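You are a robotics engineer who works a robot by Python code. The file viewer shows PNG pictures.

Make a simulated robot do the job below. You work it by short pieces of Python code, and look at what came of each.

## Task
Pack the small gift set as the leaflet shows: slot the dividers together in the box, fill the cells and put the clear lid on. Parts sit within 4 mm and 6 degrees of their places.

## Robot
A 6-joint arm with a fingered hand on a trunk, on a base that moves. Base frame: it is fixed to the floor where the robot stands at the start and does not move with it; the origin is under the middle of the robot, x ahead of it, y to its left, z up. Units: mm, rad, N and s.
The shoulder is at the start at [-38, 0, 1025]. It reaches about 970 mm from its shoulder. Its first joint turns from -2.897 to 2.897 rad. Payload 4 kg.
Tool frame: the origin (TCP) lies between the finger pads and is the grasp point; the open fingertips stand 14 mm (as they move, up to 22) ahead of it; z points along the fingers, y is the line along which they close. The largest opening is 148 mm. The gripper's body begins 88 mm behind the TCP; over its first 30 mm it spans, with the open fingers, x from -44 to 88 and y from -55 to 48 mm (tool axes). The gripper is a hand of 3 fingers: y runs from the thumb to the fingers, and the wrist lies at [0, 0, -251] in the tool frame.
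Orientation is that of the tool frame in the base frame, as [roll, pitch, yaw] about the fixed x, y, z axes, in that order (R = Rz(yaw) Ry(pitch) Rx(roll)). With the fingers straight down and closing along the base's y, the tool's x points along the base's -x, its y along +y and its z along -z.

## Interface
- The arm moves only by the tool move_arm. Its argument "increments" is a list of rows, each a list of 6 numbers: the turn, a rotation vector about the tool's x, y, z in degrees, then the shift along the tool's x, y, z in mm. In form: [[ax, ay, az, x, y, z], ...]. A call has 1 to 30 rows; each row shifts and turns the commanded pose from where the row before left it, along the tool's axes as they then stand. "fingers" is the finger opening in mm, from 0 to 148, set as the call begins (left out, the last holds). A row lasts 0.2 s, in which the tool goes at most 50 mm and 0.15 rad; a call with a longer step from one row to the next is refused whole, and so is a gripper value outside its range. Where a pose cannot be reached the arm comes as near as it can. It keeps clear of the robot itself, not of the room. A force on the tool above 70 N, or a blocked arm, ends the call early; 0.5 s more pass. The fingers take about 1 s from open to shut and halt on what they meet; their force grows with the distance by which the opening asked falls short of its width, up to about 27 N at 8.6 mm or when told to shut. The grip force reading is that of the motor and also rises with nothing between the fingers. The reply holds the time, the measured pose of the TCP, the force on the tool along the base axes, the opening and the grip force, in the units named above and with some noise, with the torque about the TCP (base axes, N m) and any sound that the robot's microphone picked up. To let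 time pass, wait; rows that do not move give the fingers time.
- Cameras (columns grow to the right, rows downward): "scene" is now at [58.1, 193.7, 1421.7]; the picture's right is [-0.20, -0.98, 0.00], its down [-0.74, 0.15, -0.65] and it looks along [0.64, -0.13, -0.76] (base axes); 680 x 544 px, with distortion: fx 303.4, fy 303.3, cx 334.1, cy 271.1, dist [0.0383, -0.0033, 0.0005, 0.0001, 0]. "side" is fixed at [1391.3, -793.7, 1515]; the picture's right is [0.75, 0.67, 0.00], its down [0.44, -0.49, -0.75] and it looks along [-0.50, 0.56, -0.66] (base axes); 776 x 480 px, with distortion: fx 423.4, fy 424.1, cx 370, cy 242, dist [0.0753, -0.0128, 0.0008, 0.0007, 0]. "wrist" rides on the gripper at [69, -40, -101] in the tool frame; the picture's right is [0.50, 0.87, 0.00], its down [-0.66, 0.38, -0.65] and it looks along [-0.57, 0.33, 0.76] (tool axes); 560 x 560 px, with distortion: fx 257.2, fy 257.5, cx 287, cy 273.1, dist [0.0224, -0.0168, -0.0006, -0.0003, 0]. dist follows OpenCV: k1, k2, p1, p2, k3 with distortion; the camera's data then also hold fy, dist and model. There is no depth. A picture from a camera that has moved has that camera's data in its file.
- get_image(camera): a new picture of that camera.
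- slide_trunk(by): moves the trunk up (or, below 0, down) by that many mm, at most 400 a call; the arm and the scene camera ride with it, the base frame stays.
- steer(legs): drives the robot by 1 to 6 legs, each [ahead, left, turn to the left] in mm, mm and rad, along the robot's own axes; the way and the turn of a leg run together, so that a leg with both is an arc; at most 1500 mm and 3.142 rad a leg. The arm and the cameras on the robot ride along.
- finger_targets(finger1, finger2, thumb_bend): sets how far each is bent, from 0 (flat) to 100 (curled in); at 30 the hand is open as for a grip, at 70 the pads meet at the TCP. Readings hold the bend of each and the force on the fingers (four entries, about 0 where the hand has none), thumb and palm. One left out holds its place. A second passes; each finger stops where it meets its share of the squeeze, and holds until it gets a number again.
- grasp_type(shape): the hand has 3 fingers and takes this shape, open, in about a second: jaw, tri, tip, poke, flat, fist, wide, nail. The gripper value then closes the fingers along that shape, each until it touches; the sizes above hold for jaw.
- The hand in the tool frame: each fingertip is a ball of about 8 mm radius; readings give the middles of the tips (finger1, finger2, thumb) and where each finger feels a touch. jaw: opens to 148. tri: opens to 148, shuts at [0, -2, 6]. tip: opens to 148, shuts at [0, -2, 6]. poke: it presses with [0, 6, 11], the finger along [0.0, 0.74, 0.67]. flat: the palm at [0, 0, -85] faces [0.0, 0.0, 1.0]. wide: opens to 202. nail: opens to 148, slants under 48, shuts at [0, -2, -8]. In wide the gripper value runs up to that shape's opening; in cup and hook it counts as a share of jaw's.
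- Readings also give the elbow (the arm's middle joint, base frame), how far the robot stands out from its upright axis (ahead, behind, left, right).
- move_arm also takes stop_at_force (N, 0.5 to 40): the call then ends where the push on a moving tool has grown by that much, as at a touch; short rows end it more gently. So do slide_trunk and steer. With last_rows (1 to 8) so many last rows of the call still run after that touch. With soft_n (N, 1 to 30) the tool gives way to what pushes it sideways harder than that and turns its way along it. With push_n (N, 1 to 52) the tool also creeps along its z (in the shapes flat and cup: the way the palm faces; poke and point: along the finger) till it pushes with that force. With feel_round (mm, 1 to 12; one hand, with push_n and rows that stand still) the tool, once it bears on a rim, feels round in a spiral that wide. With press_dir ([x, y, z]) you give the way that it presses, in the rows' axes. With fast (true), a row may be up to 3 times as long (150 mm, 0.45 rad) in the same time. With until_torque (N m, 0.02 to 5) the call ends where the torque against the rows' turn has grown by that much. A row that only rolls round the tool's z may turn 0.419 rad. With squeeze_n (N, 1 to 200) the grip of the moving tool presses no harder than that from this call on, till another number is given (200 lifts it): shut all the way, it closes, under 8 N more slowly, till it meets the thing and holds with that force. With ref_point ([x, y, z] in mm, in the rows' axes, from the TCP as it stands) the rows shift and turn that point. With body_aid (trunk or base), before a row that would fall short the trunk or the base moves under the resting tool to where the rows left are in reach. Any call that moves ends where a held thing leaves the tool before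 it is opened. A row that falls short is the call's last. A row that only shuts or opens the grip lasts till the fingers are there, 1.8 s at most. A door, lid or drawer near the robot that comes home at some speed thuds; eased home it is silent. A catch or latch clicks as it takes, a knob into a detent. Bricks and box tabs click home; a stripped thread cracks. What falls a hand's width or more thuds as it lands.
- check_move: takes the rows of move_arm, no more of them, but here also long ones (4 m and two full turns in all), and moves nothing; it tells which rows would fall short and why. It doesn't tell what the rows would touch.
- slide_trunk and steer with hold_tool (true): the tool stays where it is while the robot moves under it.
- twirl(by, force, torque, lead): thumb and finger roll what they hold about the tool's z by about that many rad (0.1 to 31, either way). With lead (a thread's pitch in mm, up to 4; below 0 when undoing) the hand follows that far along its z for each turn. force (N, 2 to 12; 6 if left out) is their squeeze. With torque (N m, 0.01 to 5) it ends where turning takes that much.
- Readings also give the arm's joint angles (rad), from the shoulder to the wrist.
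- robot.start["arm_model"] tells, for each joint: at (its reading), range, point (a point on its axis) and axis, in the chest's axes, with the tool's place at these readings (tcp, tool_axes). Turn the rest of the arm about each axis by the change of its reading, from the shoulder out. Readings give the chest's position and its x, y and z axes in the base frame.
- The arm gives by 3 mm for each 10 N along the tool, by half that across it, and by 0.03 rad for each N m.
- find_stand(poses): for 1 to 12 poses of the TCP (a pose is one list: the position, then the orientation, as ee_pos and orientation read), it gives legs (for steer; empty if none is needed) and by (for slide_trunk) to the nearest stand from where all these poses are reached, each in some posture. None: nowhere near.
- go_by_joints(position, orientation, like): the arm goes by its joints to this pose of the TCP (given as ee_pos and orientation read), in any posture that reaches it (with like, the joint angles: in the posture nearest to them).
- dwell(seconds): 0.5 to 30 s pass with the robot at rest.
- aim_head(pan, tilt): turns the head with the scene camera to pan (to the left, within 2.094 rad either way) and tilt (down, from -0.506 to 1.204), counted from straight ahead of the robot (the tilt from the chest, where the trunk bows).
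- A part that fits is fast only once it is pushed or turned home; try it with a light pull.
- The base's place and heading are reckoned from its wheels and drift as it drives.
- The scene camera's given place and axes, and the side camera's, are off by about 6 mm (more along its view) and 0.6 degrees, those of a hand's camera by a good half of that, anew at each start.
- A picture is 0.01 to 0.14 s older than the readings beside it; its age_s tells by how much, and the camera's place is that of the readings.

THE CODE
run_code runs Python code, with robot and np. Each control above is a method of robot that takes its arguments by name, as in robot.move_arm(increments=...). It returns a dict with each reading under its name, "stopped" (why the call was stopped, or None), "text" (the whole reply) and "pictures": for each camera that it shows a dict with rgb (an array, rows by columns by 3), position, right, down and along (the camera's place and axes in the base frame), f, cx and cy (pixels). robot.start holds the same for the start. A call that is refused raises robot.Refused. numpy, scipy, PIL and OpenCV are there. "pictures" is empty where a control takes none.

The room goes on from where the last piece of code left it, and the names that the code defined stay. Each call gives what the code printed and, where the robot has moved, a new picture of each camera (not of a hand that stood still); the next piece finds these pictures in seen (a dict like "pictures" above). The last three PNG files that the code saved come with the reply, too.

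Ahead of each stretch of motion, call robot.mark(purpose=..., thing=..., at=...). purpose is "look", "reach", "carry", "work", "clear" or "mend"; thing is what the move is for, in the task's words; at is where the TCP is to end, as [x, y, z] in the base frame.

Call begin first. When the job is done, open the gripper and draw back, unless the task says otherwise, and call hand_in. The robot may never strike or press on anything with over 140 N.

Request:
begin()

```text
The code runs in /workdir/runs/start0.
t: 0.0
ee_pos: [358.8, -221.7, 1118.2]
orientation: [-3.141, -0.001, 3.142]
ft_force: [1.2, 0.4, -0.3]
ft_torque: [0.02, -0.02, 0.02]
width: 147.9
finger_force: 0.1
shape: jaw
bend: [30.0, 30.0, 30.0]
finger forces: [0.0, 0.0, 0.1, 0.0, 0.1, 0.0]
fingertips: [[70.7, 41.3, 5.5], [-70.7, 41.6, 5.9], [0.0, -81.9, 5.8]]
joint angles: [0.597, 0.03, 0.0, 1.538, 0.106, 1.419, -2.176]
elbow: [72.6, -28.0, 1385.1]
trunk travel left (down, up): [-175.0, 142.0]
robot x, y, heading: [0.3, 1.4, -0.001]
stands out: [442.0, 313.0, 348.0, 313.0]
chest position: [-68.2, -1.0, 1030.3]
chest axes: [[0.9823, 0.0, -0.1875], [0.0, 1.0, 0.0], [0.1875, 0.0, 0.9823]]
head pan, tilt: [-0.202, 0.86]
at 0 s; pictures: scene, wrist, side
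```

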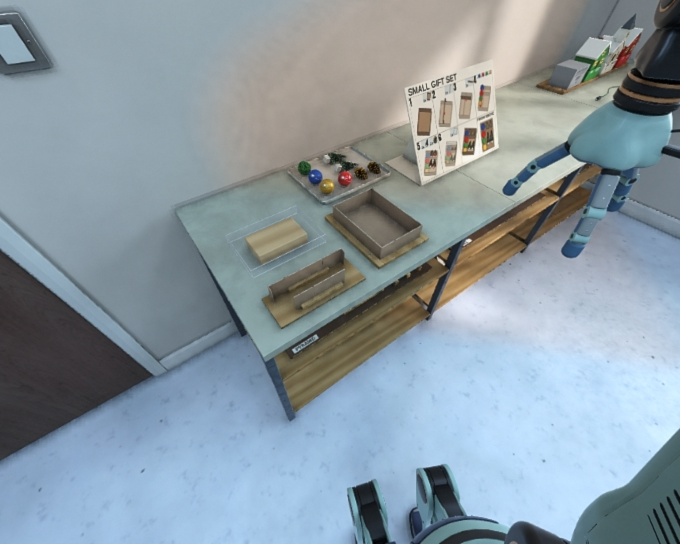

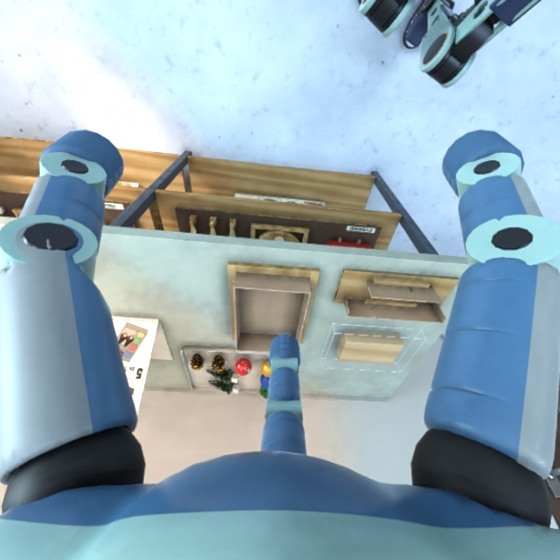

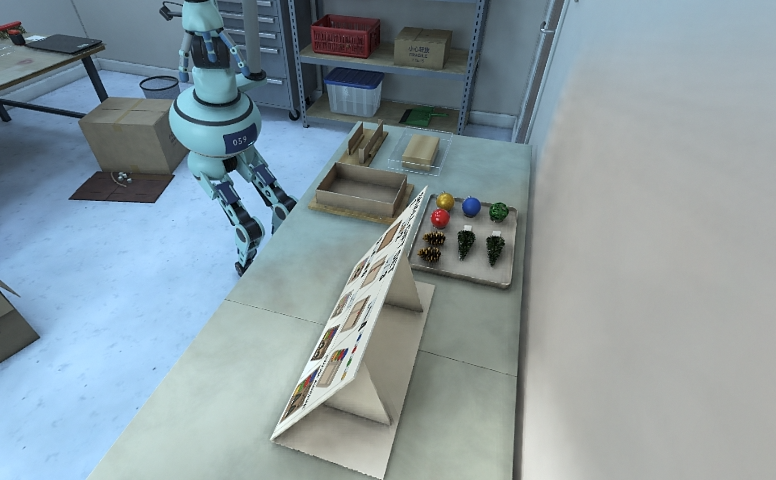

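```python
import cv2, json
from PIL import Image
print(robot.start.keys())
for k,v in robot.start.items():
    if k not in ('pictures','text'): print(k, v)
for c,p in robot.start['pictures'].items():
    print(c, {k:(v if k!='rgb' else v.shape) for k,v in p.items()})
def crop(p, x0,y0,x1,y1, s, name):
    im = p['rgb'] if isinstance(p,dict) else p
    c = im[y0:y1, x0:x1]
    c = cv2.resize(c, None, fx=s, fy=s, interpolation=cv2.INTER_CUBIC)
    Image.fromarray(c).save(name)
P0=robot.start['pictures']
crop(P0['scene'],390,50,510,195,7,'a.png')
crop(P0['scene'],210,130,440,340,5,'b.png')
crop(P0['side'],290,110,540,300,5,'c.png')
```

```text
dict_keys(['stopped', 'text', 't', 'ee_pos', 'orientation', 'ft_force', 'ft_torque', 'width', 'finger_force', 'shape', 'bend', 'finger forces', 'fingertips', 'joint angles', 'elbow', 'trunk travel left (down, up)', 'robot x, y, heading', 'stands out', 'chest position', 'chest axes', 'head pan, tilt', 'pictures', 'arm_model'])
stopped None
t 0.0
ee_pos [358.8, -221.7, 1118.2]
orientation [-3.141, -0.001, 3.142]
ft_force [1.2, 0.4, -0.3]
ft_torque [0.02, -0.02, 0.02]
width 147.9
finger_force 0.1
shape jaw
bend [30.0, 30.0, 30.0]
finger forces [0.0, 0.0, 0.1, 0.0, 0.1, 0.0]
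fingertips [[70.7, 41.3, 5.5], [-70.7, 41.6, 5.9], [0.0, -81.9, 5.8]]
joint angles [0.597, 0.03, 0.0, 1.538, 0.106, 1.419, -2.176]
elbow [72.6, -28.0, 1385.1]
trunk travel left (down, up) [-175.0, 142.0]
robot x, y, heading [0.3, 1.4, -0.001]
stands out [442.0, 313.0, 348.0, 313.0]
chest position [-68.2, -1.0, 1030.3]
chest axes [[0.9823, 0.0, -0.1875], [0.0, 1.0, 0.0], [0.1875, 0.0, 0.9823]]
head pan, tilt [-0.202, 0.86]
arm_model {'at': [0.59743, 0.02915, 0.0, 1.53833, 0.10716, 1.41825, -2.17625], 'range': [[-2.86234, 2.86234], [-1.46608, 2.05949], [0.0, 0.0], [0.03491, 2.56563], [-2.86234, 2.86234], [-2.00713, 2.00713], [-3.00197, 3.00197]], 'point': [[30.0, 0.0, -167.5], [30.0, 0.0, 0.0], [32.7, -1.8, 112.3], [70.5, -27.5, 373.1], [161.8, -89.7, 411.5], [356.1, -221.9, 412.3], [369.2, -221.9, 343.5]], 'axis': [[0.0, 0.0, -1.0], [0.5625, 0.8268, 0.0], [0.0, 0.0, 0.0], [0.5625, 0.8268, 0.0], [0.8268, -0.5625, 0.0033], [0.559, 0.8222, 0.1069], [0.1878, 0.0, -0.9822]], 'slides': [False, False, False, False, False, False, False], 'tcp': [403.2, -221.9, 166.1], 'tool_axes': [[-0.9822, -0.0001, -0.1878], [-0.0001, 1.0, 0.0], [0.1878, 0.0, -0.9822]]}
scene {'position': array([  58.1,  193.7, 1421.7]), 'right': array([-0.2003, -0.9797,  0.    ]), 'down': array([-0.7428,  0.1518, -0.652 ]), 'along': array([ 0.6388, -0.1306, -0.7582]), 'f': 303.4, 'cx': 334.1, 'cy': 271.1, 'fy': 303.3, 'dist': array([ 0.0383, -0.0033,  0.0005,  0.0001,  0.    ]), 'model': 'radial', 'age_s': 0.029, 'rgb': (544, 680, 3)}
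wrist {'position': array([ 290.7, -259.8, 1218.9]), 'right': array([-5.007e-01,  8.656e-01, -6.000e-04]), 'down': array([0.655 , 0.3793, 0.6534]), 'along': array([ 0.5659,  0.3268, -0.757 ]), 'f': 257.2, 'cx': 287.0, 'cy': 273.1, 'fy': 257.5, 'dist': array([ 0.0224, -0.0168, -0.0006, -0.0003,  0.    ]), 'model': 'radial', 'age_s': 0.052, 'rgb': (560, 560, 3)}
side {'position': array([1391.3, -793.7, 1515. ]), 'right': array([0.746 , 0.6659, 0.    ]), 'down': array([ 0.4394, -0.4922, -0.7514]), 'along': array([-0.5004,  0.5606, -0.6598]), 'f': 423.4, 'cx': 370.0, 'cy': 242.0, 'fy': 424.1, 'dist': array([ 0.0753, -0.0128,  0.0008,  0.0007,  0.    ]), 'model': 'radial', 'age_s': 0.08, 'rgb': (480, 776, 3)}
at 0 s; pictures: a.png, b.png, c.png
```

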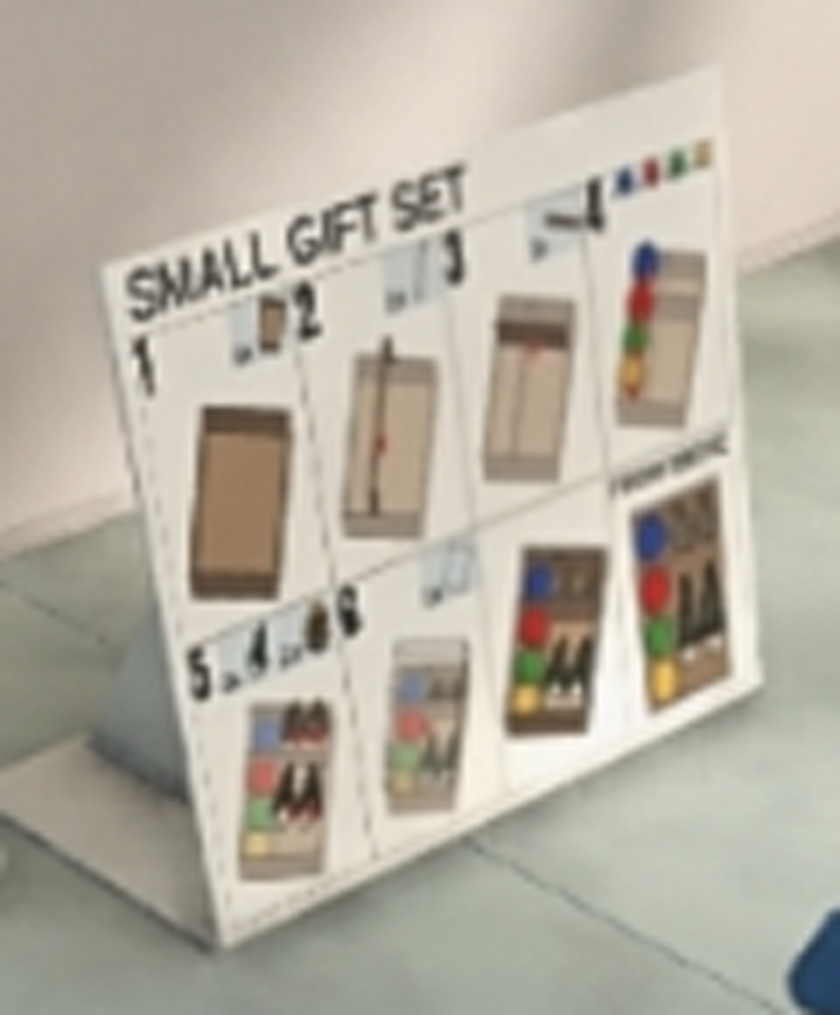

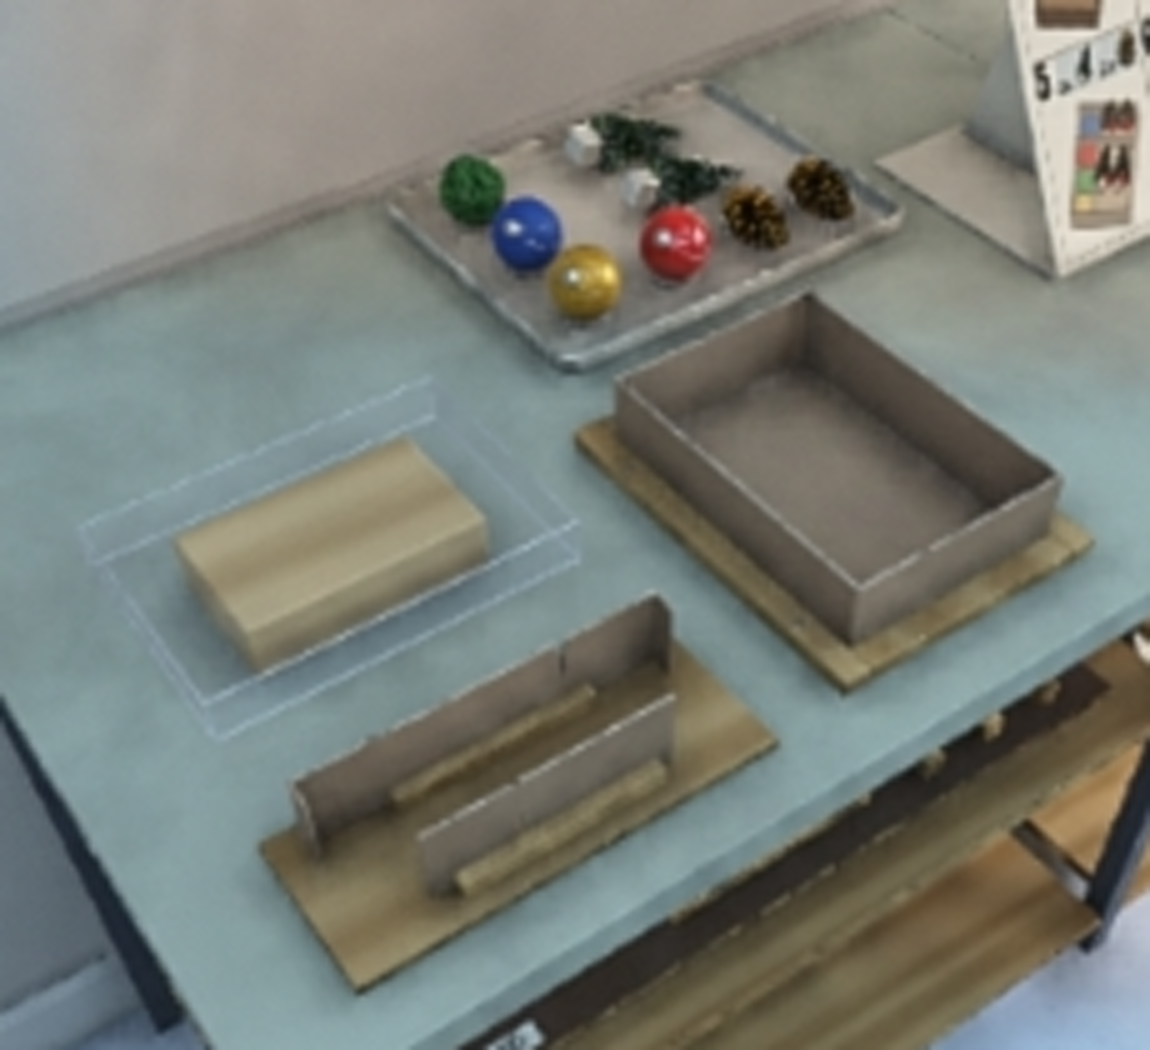

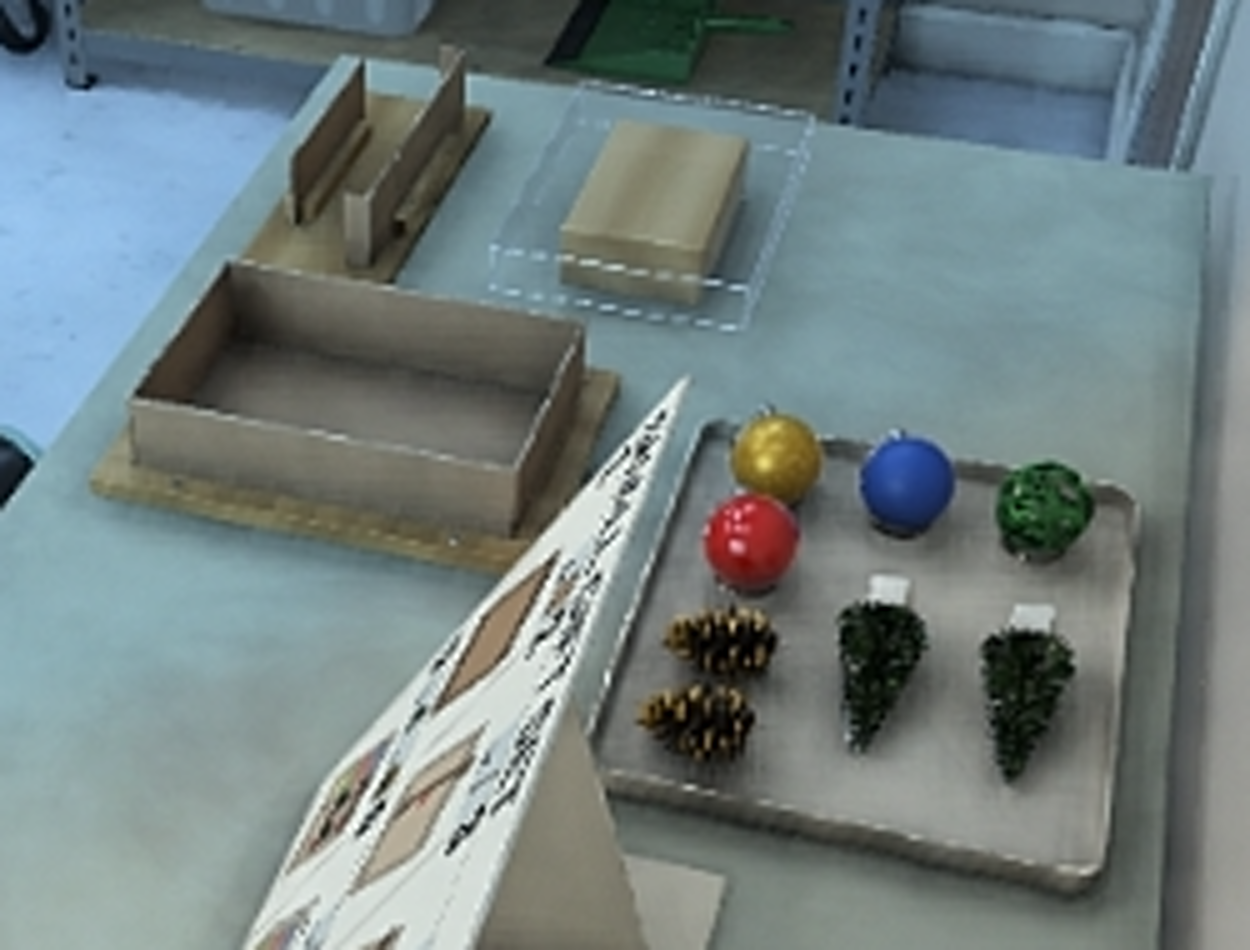

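```python
from scipy.spatial.transform import Rotation as Rot
from scipy.optimize import least_squares
np.set_printoptions(precision=1, suppress=True, linewidth=160)
def K(p): return np.array([[p['f'],0,p['cx']],[0,p['fy'],p['cy']],[0,0,1.]])
def Rc(p):
    M=np.array([p['right'],p['down'],p['along']],float).T
    u,s,vt=np.linalg.svd(M); return u@vt
def ray(p,uv):
    n=cv2.undistortPointsIter(np.array([[uv]],float),K(p),np.array(p['dist'],float),None,None,(3,50,1e-9))[0,0]
    d=Rc(p)@np.array([n[0],n[1],1.]); return np.array(p['position'],float), d/np.linalg.norm(d)
def proj(p,X):
    X=np.atleast_2d(np.array(X,float))
    c=(X-np.array(p['position']))@Rc(p)
    uv,_=cv2.projectPoints(c,np.zeros(3),np.zeros(3),K(p),np.array(p['dist'],float))
    return uv[:,0,:]
def onz(p,uv,z):
    o,d=ray(p,uv); return o+d*(z-o[2])/d[2]
def tri(obs):
    A=np.zeros((3,3));b=np.zeros(3);rs=[]
    for p,uv in obs:
        o,d=ray(p,uv);M=np.eye(3)-np.outer(d,d);A+=M;b+=M@o;rs.append((o,M))
    X=np.linalg.solve(A,b)
    return X,[round(float(np.linalg.norm(M@(X-o))),1) for o,M in rs]
def uncrop(u,v,x0,y0,s): return ((u+.5)/s-.5+x0,(v+.5)/s-.5+y0)
sc=lambda u,v:(P0['scene'],uncrop(u,v,210,130,5))
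sd=lambda u,v:(P0['side'],uncrop(u,v,290,110,5))
pts={'gold':[sc(585,282),sd(777,459)],'blue':[sc(527,233),sd(907,485)],'green':[sc(472,190),sd(1044,510)],'red':[sc(676,242),sd(751,541)],
'cone1':[sc(757,217),sd(725,642)],'cone2':[sc(820,188),sd(700,722)],
'box FL':[sc(858,590),sd(229,263)],'box FR':[sc(1060,478),sd(132,402)],'box BR':[sc(808,295),sd(518,468)],'box BL':[sc(616,381),sd(584,323)],
'board FR':[sc(1093,541),sd(92,482)],'board BL':[sc(577,433),sd(618,373)],
'short R top':[sc(672,696),sd(292,156)],'short L top':[sc(419,836),sd(362,60)],
'lid FR':[sc(579,521),sd(492,249)],'lid BR':[sc(434,378),sd(750,288)],'lid BL':[sc(81,528),sd(815,116)],'lid FL':[sc(207,706),sd(582,85)],
'tree1 base':[sc(640,187),sd(889,589)],'tree2 base':[sc(583,144),sd(1033,618)]}
for k,o in pts.items(): print(k,*tri(o))
crop(P0['wrist'],170,240,480,410,4,'a.png')
```

```text
gold [919.1  42.1 838.6] [1.3, 1.3]
blue [983.8  70.  838.1] [2.2, 2.2]
green [1048.    99.6  836.9] [2.0, 2.0]
red [950.8 -27.5 839.7] [1.7, 1.7]
cone1 [982.4 -93.6 831.6] [1.8, 1.8]
cone2 [1007.9 -148.2  832. ] [2.9, 2.9]
box FL [582.5 -39.6 862.8] [1.3, 1.3]
box FR [ 645.4 -176.1  862. ] [1.2, 1.2]
box BR [840.8 -86.  863.7] [0.3, 0.3]
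box BL [779.5  49.1 862.8] [1.3, 1.3]
board FR [ 635.9 -202.5  818.1] [1.1, 1.1]
board BL [788.6  72.6 820.9] [0.6, 0.6]
short R top [526.1  72.5 867.9] [1.2, 1.2]
short L top [467.6 201.9 867.6] [1.3, 1.3]
lid FR [675.9  91.2 851.6] [0.9, 0.9]
lid BR [819.5 155.  852.4] [0.2, 0.2]
lid BL [726.9 361.5 851.3] [1.0, 1.0]
lid FL [581.8 297.2 850.7] [0.4, 0.4]
tree1 base [1024.7  -16.8  840.5] [0.2, 0.2]
tree2 base [1089.3   11.8  840.5] [1.1, 1.1]
at 0 s; pictures: a.png
```

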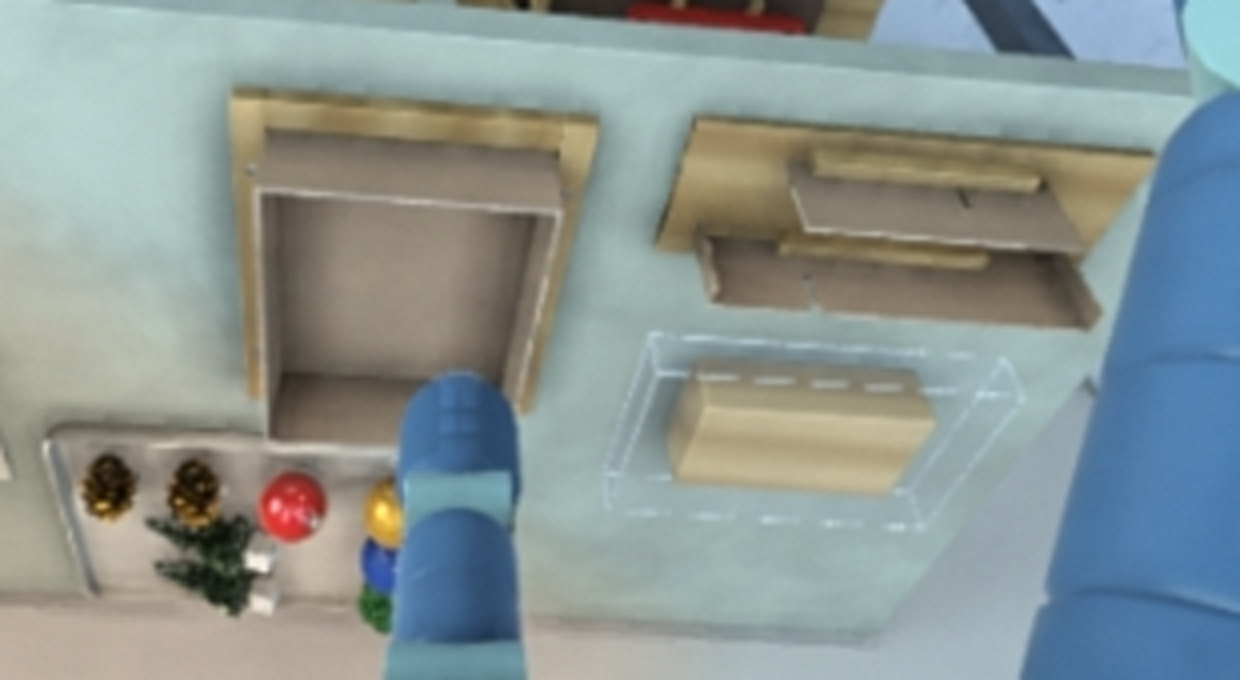

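```python
X={k:tri(o)[0] for k,o in pts.items()}
C0=np.mean([X[k] for k in ['box FL','box FR','box BR','box BL']],0)
d=(X['box BR']+X['box BL']-X['box FL']-X['box FR']); th0=np.arctan2(d[1],d[0]); print(C0,np.degrees(th0))
U=np.array([np.cos(th0),np.sin(th0),0]);V=np.array([-U[1],U[0],0])
def T(x): x=np.array(x,float); return np.array([(x-C0)@U,(x-C0)@V,x[2]])
def B(u,v,z): r=C0+u*U+v*V; r[2]=z; return r
for k in X: print(k,T(X[k]))
print('robot',T([0,0,0]))
S=P0['scene'];D=P0['side']
for uv in [(265,358),(176,209),(400,277),(460,240)]: print('table',uv,T(onz(S,uv,810)))
for uv in [(358,121),(530,145),(226,299),(518,376),(100,465)]: print('table side',uv,T(onz(D,uv,810)))
lf=lambda u,v:(S,uncrop(u,v,390,50,7))
print('leaflet', [T(tri([lf(*a),(D,b)])[0]) for a,b in [((102,262),(427,185)),((718,66),(355,378)),((762,685),(271,439))]], T(onz(S,uncrop(222,947,390,50,7),812)))
def Rdown(yaw): # tool y axis direction = base y turned by yaw
    return Rot.from_euler('z',yaw).as_matrix()@np.diag([-1.,1,-1])
def rpy(R): return Rot.from_matrix(R).as_euler('xyz').tolist()
poses=[list(B(*q))+rpy(Rdown(th0+y)) for q,y in [((360,10,840),0),((380,-90,840),0),((0,0,850),0),((-60,290,860),np.pi/2),((-110,300,860),np.pi/2),((100,260,850),0),((230,-200,835),0)]]
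print(robot.find_stand(poses=poses))
print(robot.start['text'])
```

```text
[712.  -63.2 862.8] 24.500648010688973
gold [232.1  10.  838.6]
blue [302.5   8.5 838.1]
green [373.2   8.8 836.9]
red [232.1 -66.6 839.7]
cone1 [ 233.4 -139.9  831.6]
cone2 [ 233.9 -200.1  832. ]
box FL [-108.2   75.1  862.8]
box FR [-107.5  -75.1  862. ]
box BR [107.7 -74.1 863.7]
box BL [108.   74.1 862.8]
board FR [-127.1  -95.2  818.1]
board BL [126.   91.8 820.9]
short R top [-112.9  200.6  867.9]
short L top [-112.5  342.6  867.6]
lid FR [ 31.1 155.5 851.6]
lid BR [188.3 154.  852.4]
lid BL [189.7 380.3 851.3]
lid FL [ 31.  381.9 850.7]
tree1 base [303.7 -87.5 840.5]
tree2 base [374.3 -88.2 840.5]
robot [-621.7  352.8    0. ]
table (265, 358) [-173.7  457.4  810. ]
table (176, 209) [444.2 448.7 810. ]
table (400, 277) [-180.9   68.2  810. ]
table (460, 240) [-181.6 -169.3  810. ]
table side (358, 121) [-167.   455.6  810. ]
table side (530, 145) [442.8 449.1 810. ]
table side (226, 299) [-166.1 -451.1  810. ]
table side (518, 376) [ 446.3 -454.1  810. ]
table side (100, 465) [-166.1 -798.2  810. ]
leaflet [array([ 222. , -279.5, 1074.8]), array([ 220.6, -700.2, 1078.1]), array([  69. , -696.2,  821. ])] [  77.1 -282.3  812. ]
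{'stopped': None, 'text': 'legs: None\nby: None', 'legs': None, 'by': None, 'pictures': {}}
t: 0.0
ee_pos: [358.8, -221.7, 1118.2]
orientation: [-3.141, -0.001, 3.142]
ft_force: [1.2, 0.4, -0.3]
ft_torque: [0.02, -0.02, 0.02]
width: 147.9
finger_force: 0.1
shape: jaw
bend: [30.0, 30.0, 30.0]
finger forces: [0.0, 0.0, 0.1, 0.0, 0.1, 0.0]
fingertips: [[70.7, 41.3, 5.5], [-70.7, 41.6, 5.9], [0.0, -81.9, 5.8]]
joint angles: [0.597, 0.03, 0.0, 1.538, 0.106, 1.419, -2.176]
elbow: [72.6, -28.0, 1385.1]
trunk travel left (down, up): [-175.0, 142.0]
robot x, y, heading: [0.3, 1.4, -0.001]
stands out: [442.0, 313.0, 348.0, 313.0]
chest position: [-68.2, -1.0, 1030.3]
chest axes: [[0.9823, 0.0, -0.1875], [0.0, 1.0, 0.0], [0.1875, 0.0, 0.9823]]
head pan, tilt: [-0.202, 0.86]
at 0 s; pictures: scene, wrist, side
```

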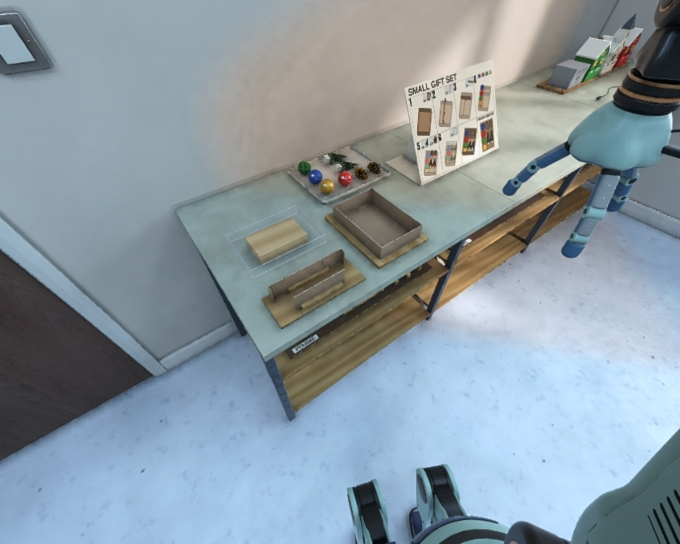

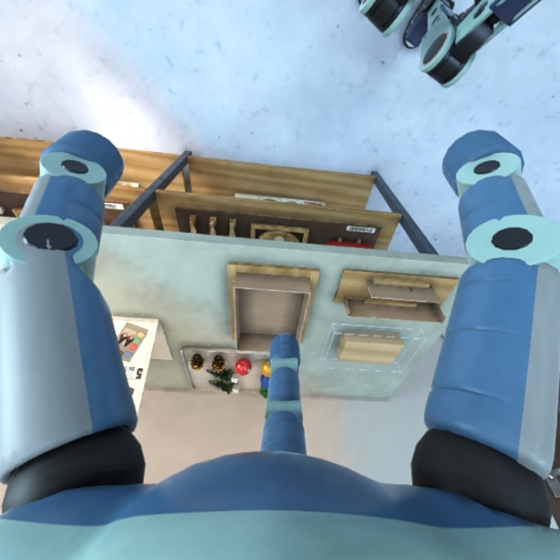

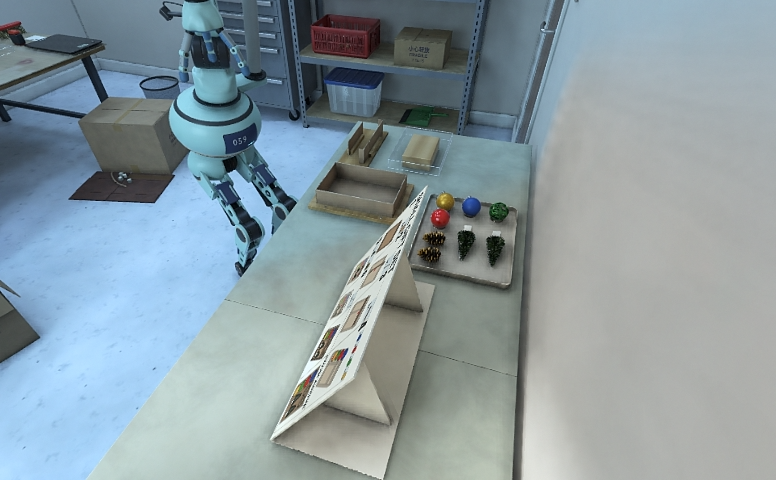

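```python
def stand_after(legs,x=0.3,y=1.4,h=-0.001):
    for a,l,t in legs:
        if abs(t)<1e-6: dx,dy=a,l
        else:
            s,c=np.sin(t)/t,(1-np.cos(t))/t
            dx,dy=a*s-l*c,a*c+l*s
        x+=dx*np.cos(h)-dy*np.sin(h); y+=dx*np.sin(h)+dy*np.cos(h); h+=t
    return T([x,y,0])[:2],round(np.degrees(h-th0),1)
def Rlean(yaw,lean): # lean: fingers point toward the wall by that angle
    return Rot.from_rotvec(-V*lean).as_matrix()@Rdown(yaw)
for q,l in [((0,0,850),0),((230,10,840),0),((300,10,840),0),((373,10,840),0),((373,10,840),.2),((373,10,840),.35),((373,10,840),.5),((373,-120,840),.35),((232,-200,835),0),((110,270,850),0)]:
    r=robot.find_stand(poses=[list(B(*q))+rpy(Rlean(th0,l))])
    print(q,l,r['legs'],r['by'], stand_after(r['legs']) if r['legs'] is not None else None)
crop(P0['side'],150,0,330,290,4,'a.png')
crop(P0['wrist'],330,0,560,110,4,'b.png')
```

```text
(0, 0, 850) 0 [[225.0, 0.0, 0.0]] 0.0 (array([-416.2,  260.4]), np.float64(-24.6))
(230, 10, 840) 0 [[375.0, -225.0, 0.0]] 100.0 (array([-373.3,   -6.6]), np.float64(-24.6))
(300, 10, 840) 0 [[375.0, -225.0, 0.0], [0.0, 0.0, -1.047]] 0.0 (array([-373.3,   -6.6]), np.float64(-84.5))
(373, 10, 840) 0 None None None
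(373, 10, 840) 0.2 None None None
(373, 10, 840) 0.35 [[375.0, -225.0, 0.0]] 100.0 (array([-373.3,   -6.6]), np.float64(-24.6))
(373, 10, 840) 0.5 [[375.0, -225.0, 0.0]] 100.0 (array([-373.3,   -6.6]), np.float64(-24.6))
(373, -120, 840) 0.35 [[450.0, -375.0, 0.0]] 100.0 (array([-367.4, -174.2]), np.float64(-24.6))
(232, -200, 835) 0 [[450.0, -375.0, 0.0]] 100.0 (array([-367.4, -174.2]), np.float64(-24.6))
(110, 270, 850) 0 [[225.0, 0.0, 0.0]] 0.0 (array([-416.2,  260.4]), np.float64(-24.6))
at 0 s; pictures: scene, wrist, side, a.png, b.png
```

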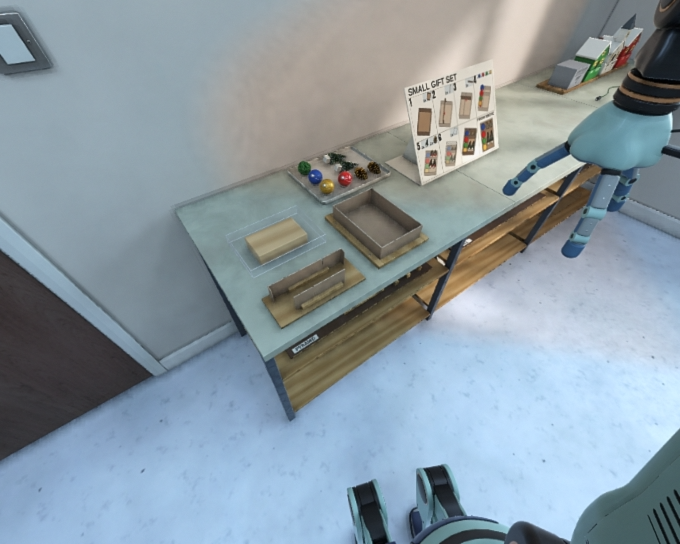

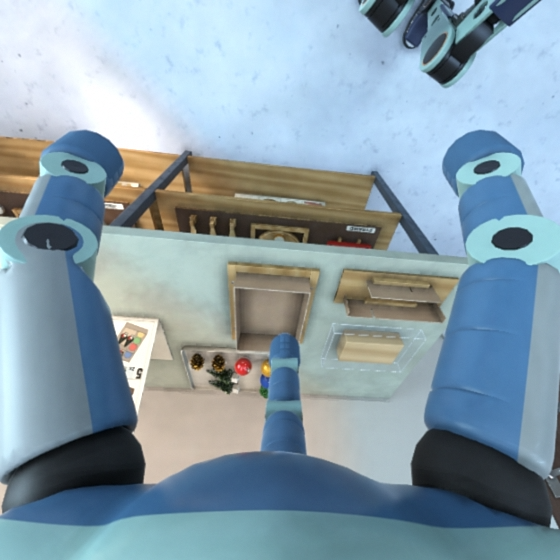

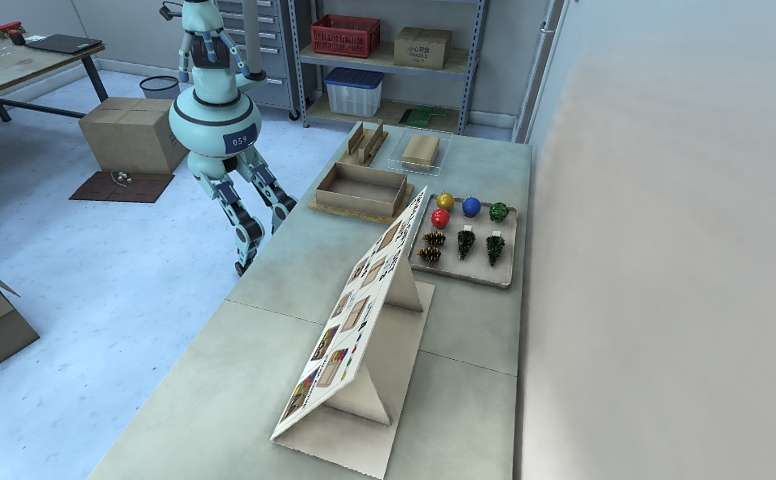

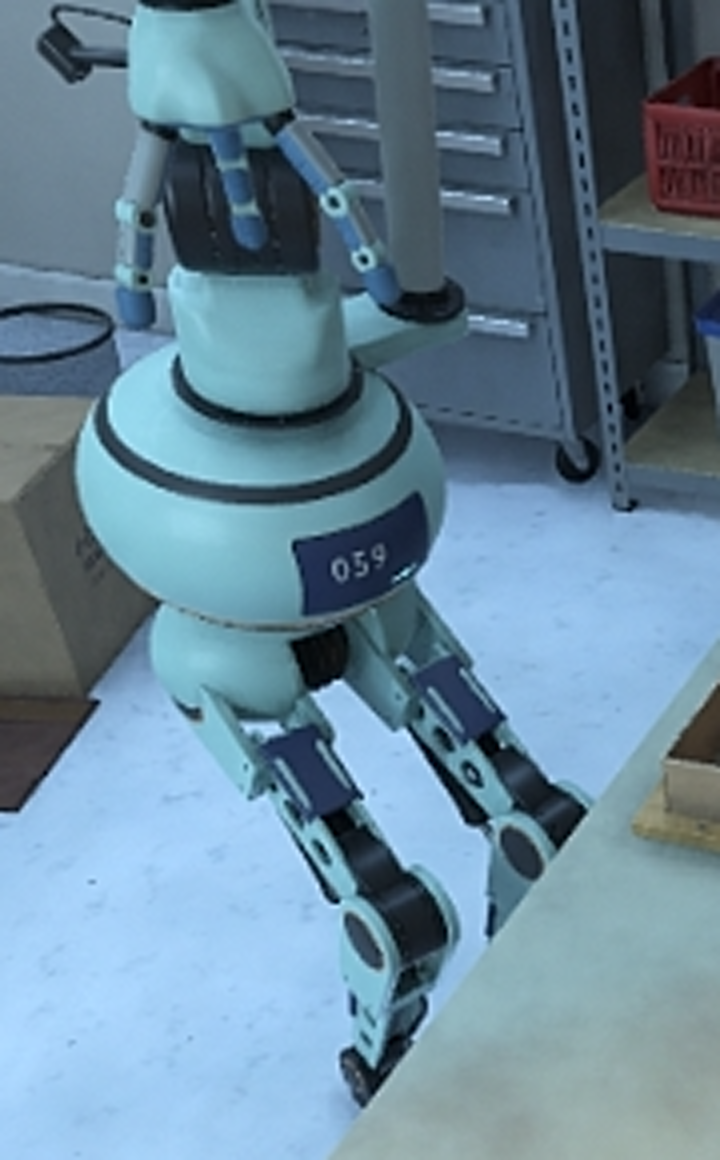

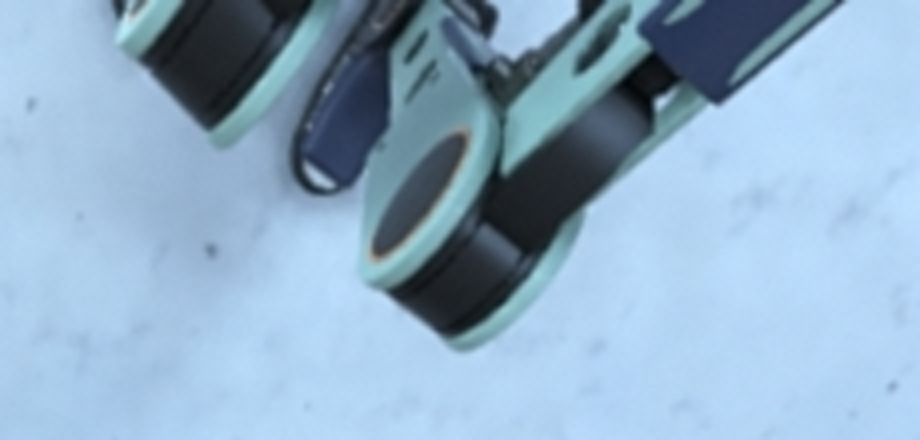

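```python
W=P0['wrist']
hub,e=tri([(W,uncrop(420,197,330,0,4)),(D,uncrop(363,935,150,0,4))]); print('right knee hub',hub,e)
print('knee front',onz(S,(436,466),hub[2]),onz(S,(364,481),hub[2]))
print('toe',onz(W,uncrop(318,190,330,0,4),20))
for a,b in [((292,419),(376,172)),((428,319),(188,152))]:
    x,e=tri([(S,a),(W,b)]); print('bench foot',T(x),e)
x,e=tri([(S,(276,362)),(W,(402,216))]); print(T(x),e)
crop(S,240,220,560,440,4,'a.png')
crop(W,100,130,480,280,3,'b.png')
```

```text
right knee hub [ 99.6 -51.4 396.4] [93.9, 93.9]
knee front [ 149.9 -120.   396.4] [155.9  89.4 396.4]
toe [ 72.7 106.1  20. ]
bench foot [-90.1 431.7  47.7] [1.2, 1.2]
bench foot [ -92.3 -393.2   47. ] [2.2, 2.2]
[-64.6 409.9 468.5] [29.7, 29.7]
at 0 s; pictures: a.png, b.png
```

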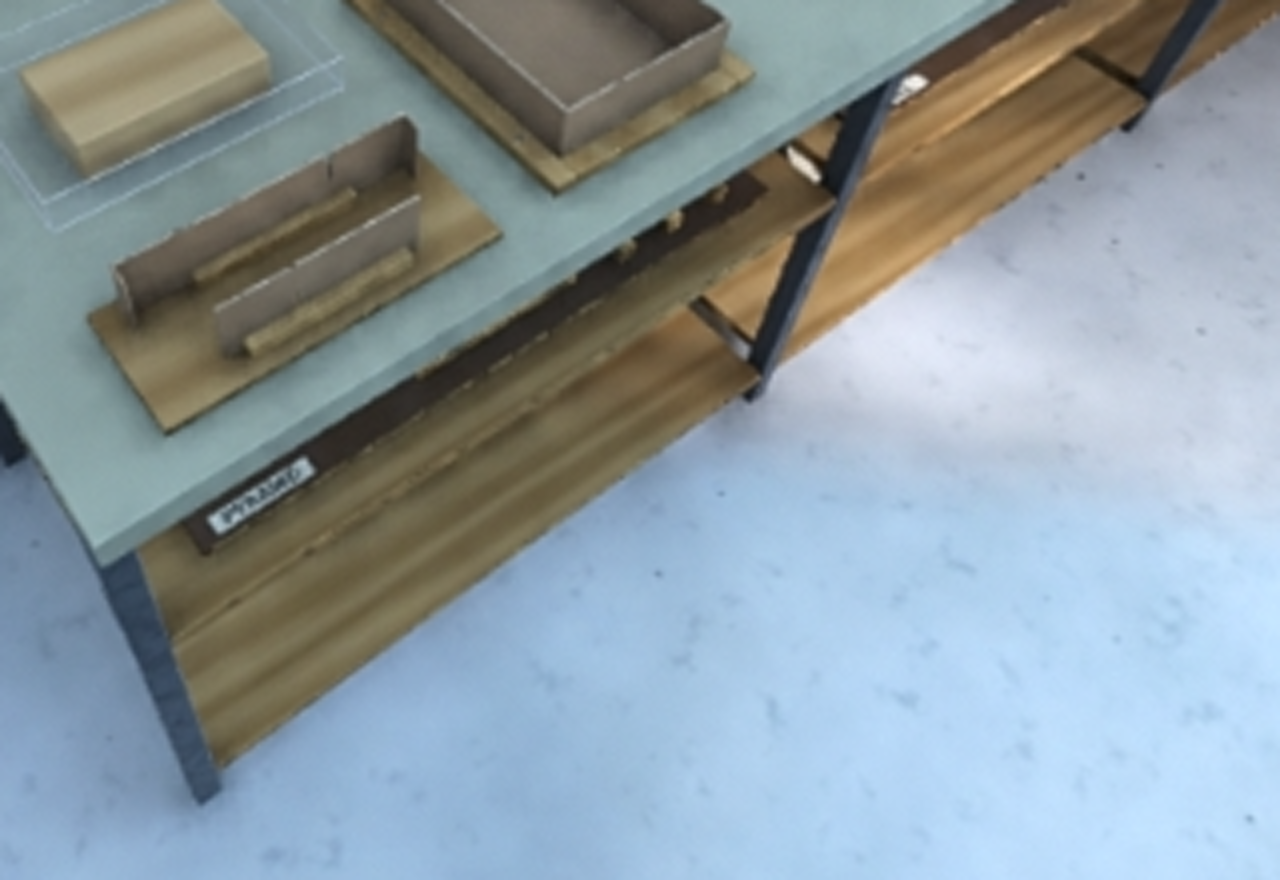

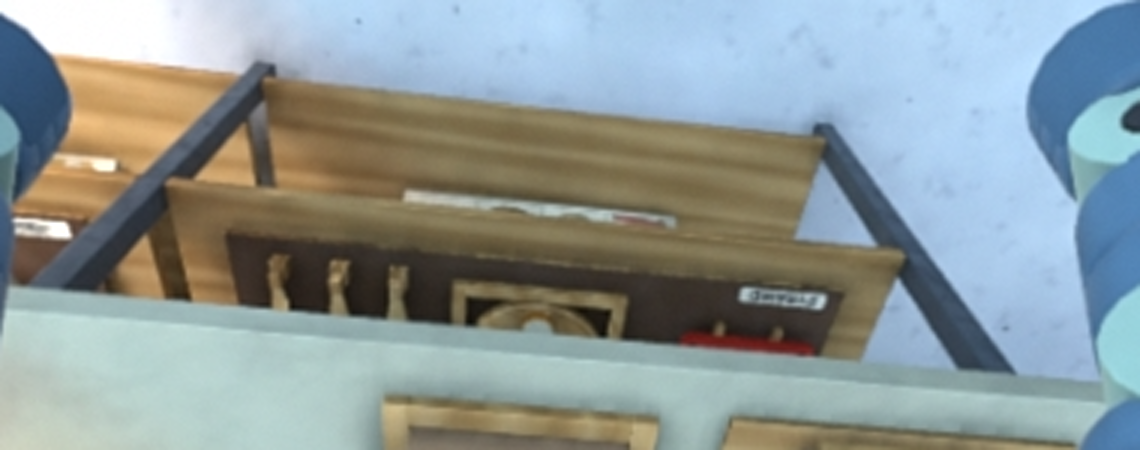

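```python
hub,e=tri([(W,uncrop(420,197,330,0,4)),(D,uncrop(522,847,150,0,4))]); print('left knee hub',hub,e)
print('knee front',onz(S,(436,466),hub[2]),onz(S,(364,481),hub[2]), onz(W,uncrop(375,285,330,0,4),hub[2]))
s4=lambda u,v:(S,uncrop(u,v,240,220,4)); w3=lambda u,v:(W,uncrop(u,v,100,130,3))
for n,a,b in [('mid shelf R',(835,201),(165,180)),('mid shelf L',(172,640),(903,252)),('low R',(760,375),(263,78)),('low L',(222,768),(825,138)),('foot L',(205,800),(820,124)),('foot R',(752,400),(262,62))]:
    x,e=tri([s4(*a),w3(*b)]);print(n,T(x),e)
```

```text
left knee hub [111.4  49.5 391.4] [1.0, 1.0]
knee front [ 150.3 -121.5  391.4] [156.4  88.9 391.4] [154.7  58.5 391.4]
mid shelf R [ -94.5 -380.9  446.7] [4.6, 4.6]
mid shelf L [-83.3 416.5 430.6] [3.4, 3.4]
low R [ -99.8 -372.6  125. ] [4.8, 4.8]
low L [-91.  410.4 103.2] [2.2, 2.2]
foot L [-76.5 434.4  -0.6] [2.4, 2.4]
foot R [ -88.1 -405.6   20.3] [4.3, 4.3]
at 0 s; pictures: none, as the robot has not moved
```

```python
tgt=B(-420,-70,0)
robot.mark(purpose='reach',thing='bench with the gift set, reading the leaflet on the way',at=[float(tgt[0]+359),float(tgt[1]-222),1118])
r=robot.steer(legs=[[float(tgt[0]),float(tgt[1]),0.0]])
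print(r['text'])
```

```text
t: 3.3
ee_pos: [717.7, -519.0, 1118.4]
orientation: [-3.141, -0.001, 3.142]
ft_force: [-0.3, 1.0, -0.3]
ft_torque: [0.0, -0.03, 0.01]
width: 147.9
finger_force: 0.1
shape: jaw
bend: [30.0, 30.0, 30.0]
finger forces: [0.1, 0.0, 0.0, 0.0, 0.0, 0.1]
fingertips: [[70.7, 41.3, 5.5], [-70.7, 41.6, 5.9], [0.0, -81.9, 5.8]]
joint angles: [0.597, 0.03, 0.0, 1.538, 0.106, 1.419, -2.176]
elbow: [432.3, -324.7, 1384.0]
trunk travel left (down, up): [-175.0, 142.0]
robot x, y, heading: [361.3, -295.3, 0.001]
stands out: [442.0, 313.0, 349.0, 312.0]
chest position: [291.2, -298.1, 1029.6]
chest axes: [[0.9823, 0.0007, -0.1872], [-0.0008, 1.0, -0.0004], [0.1872, 0.0005, 0.9823]]
head pan, tilt: [-0.201, 0.86]
at 3 s; pictures: scene, wrist, side
```

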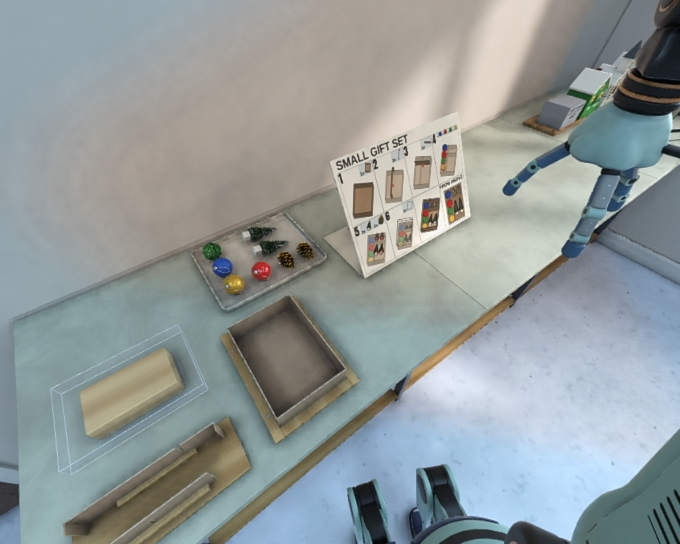

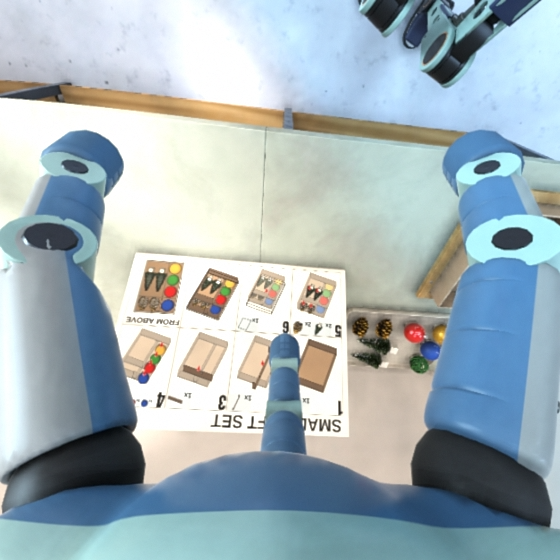

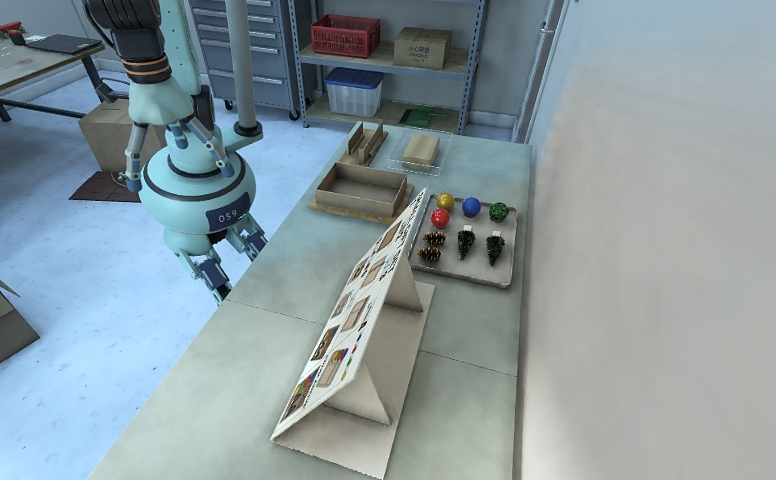

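```python
def grab(cam,n=6):
    ps=[robot.get_image(camera=cam)['pictures'][cam] for i in range(n)]
    p=dict(ps[-1]); p['rgb']=np.clip(np.mean([q['rgb'].astype(float) for q in ps],0)+.5,0,255).astype(np.uint8)
    p['position']=np.mean([q['position'] for q in ps],0)
    for k in ('right','down','along'): p[k]=np.mean([q[k] for q in ps],0)
    return p
W1=grab('wrist',10); S1=grab('scene',10); D1=grab('side',10)
c=W1['rgb'][245:445,110:360][::-1,::-1]
Image.fromarray(cv2.resize(np.ascontiguousarray(c),None,fx=6,fy=6,interpolation=cv2.INTER_LANCZOS4)).save('a.png')
c=W1['rgb'][252:332,120:250][::-1,::-1]
Image.fromarray(cv2.resize(np.ascontiguousarray(c),None,fx=12,fy=12,interpolation=cv2.INTER_LANCZOS4)).save('b.png')
crop(S1,320,105,480,285,7,'c.png')
```

```text
at 3 s; pictures: a.png, b.png, c.png
```

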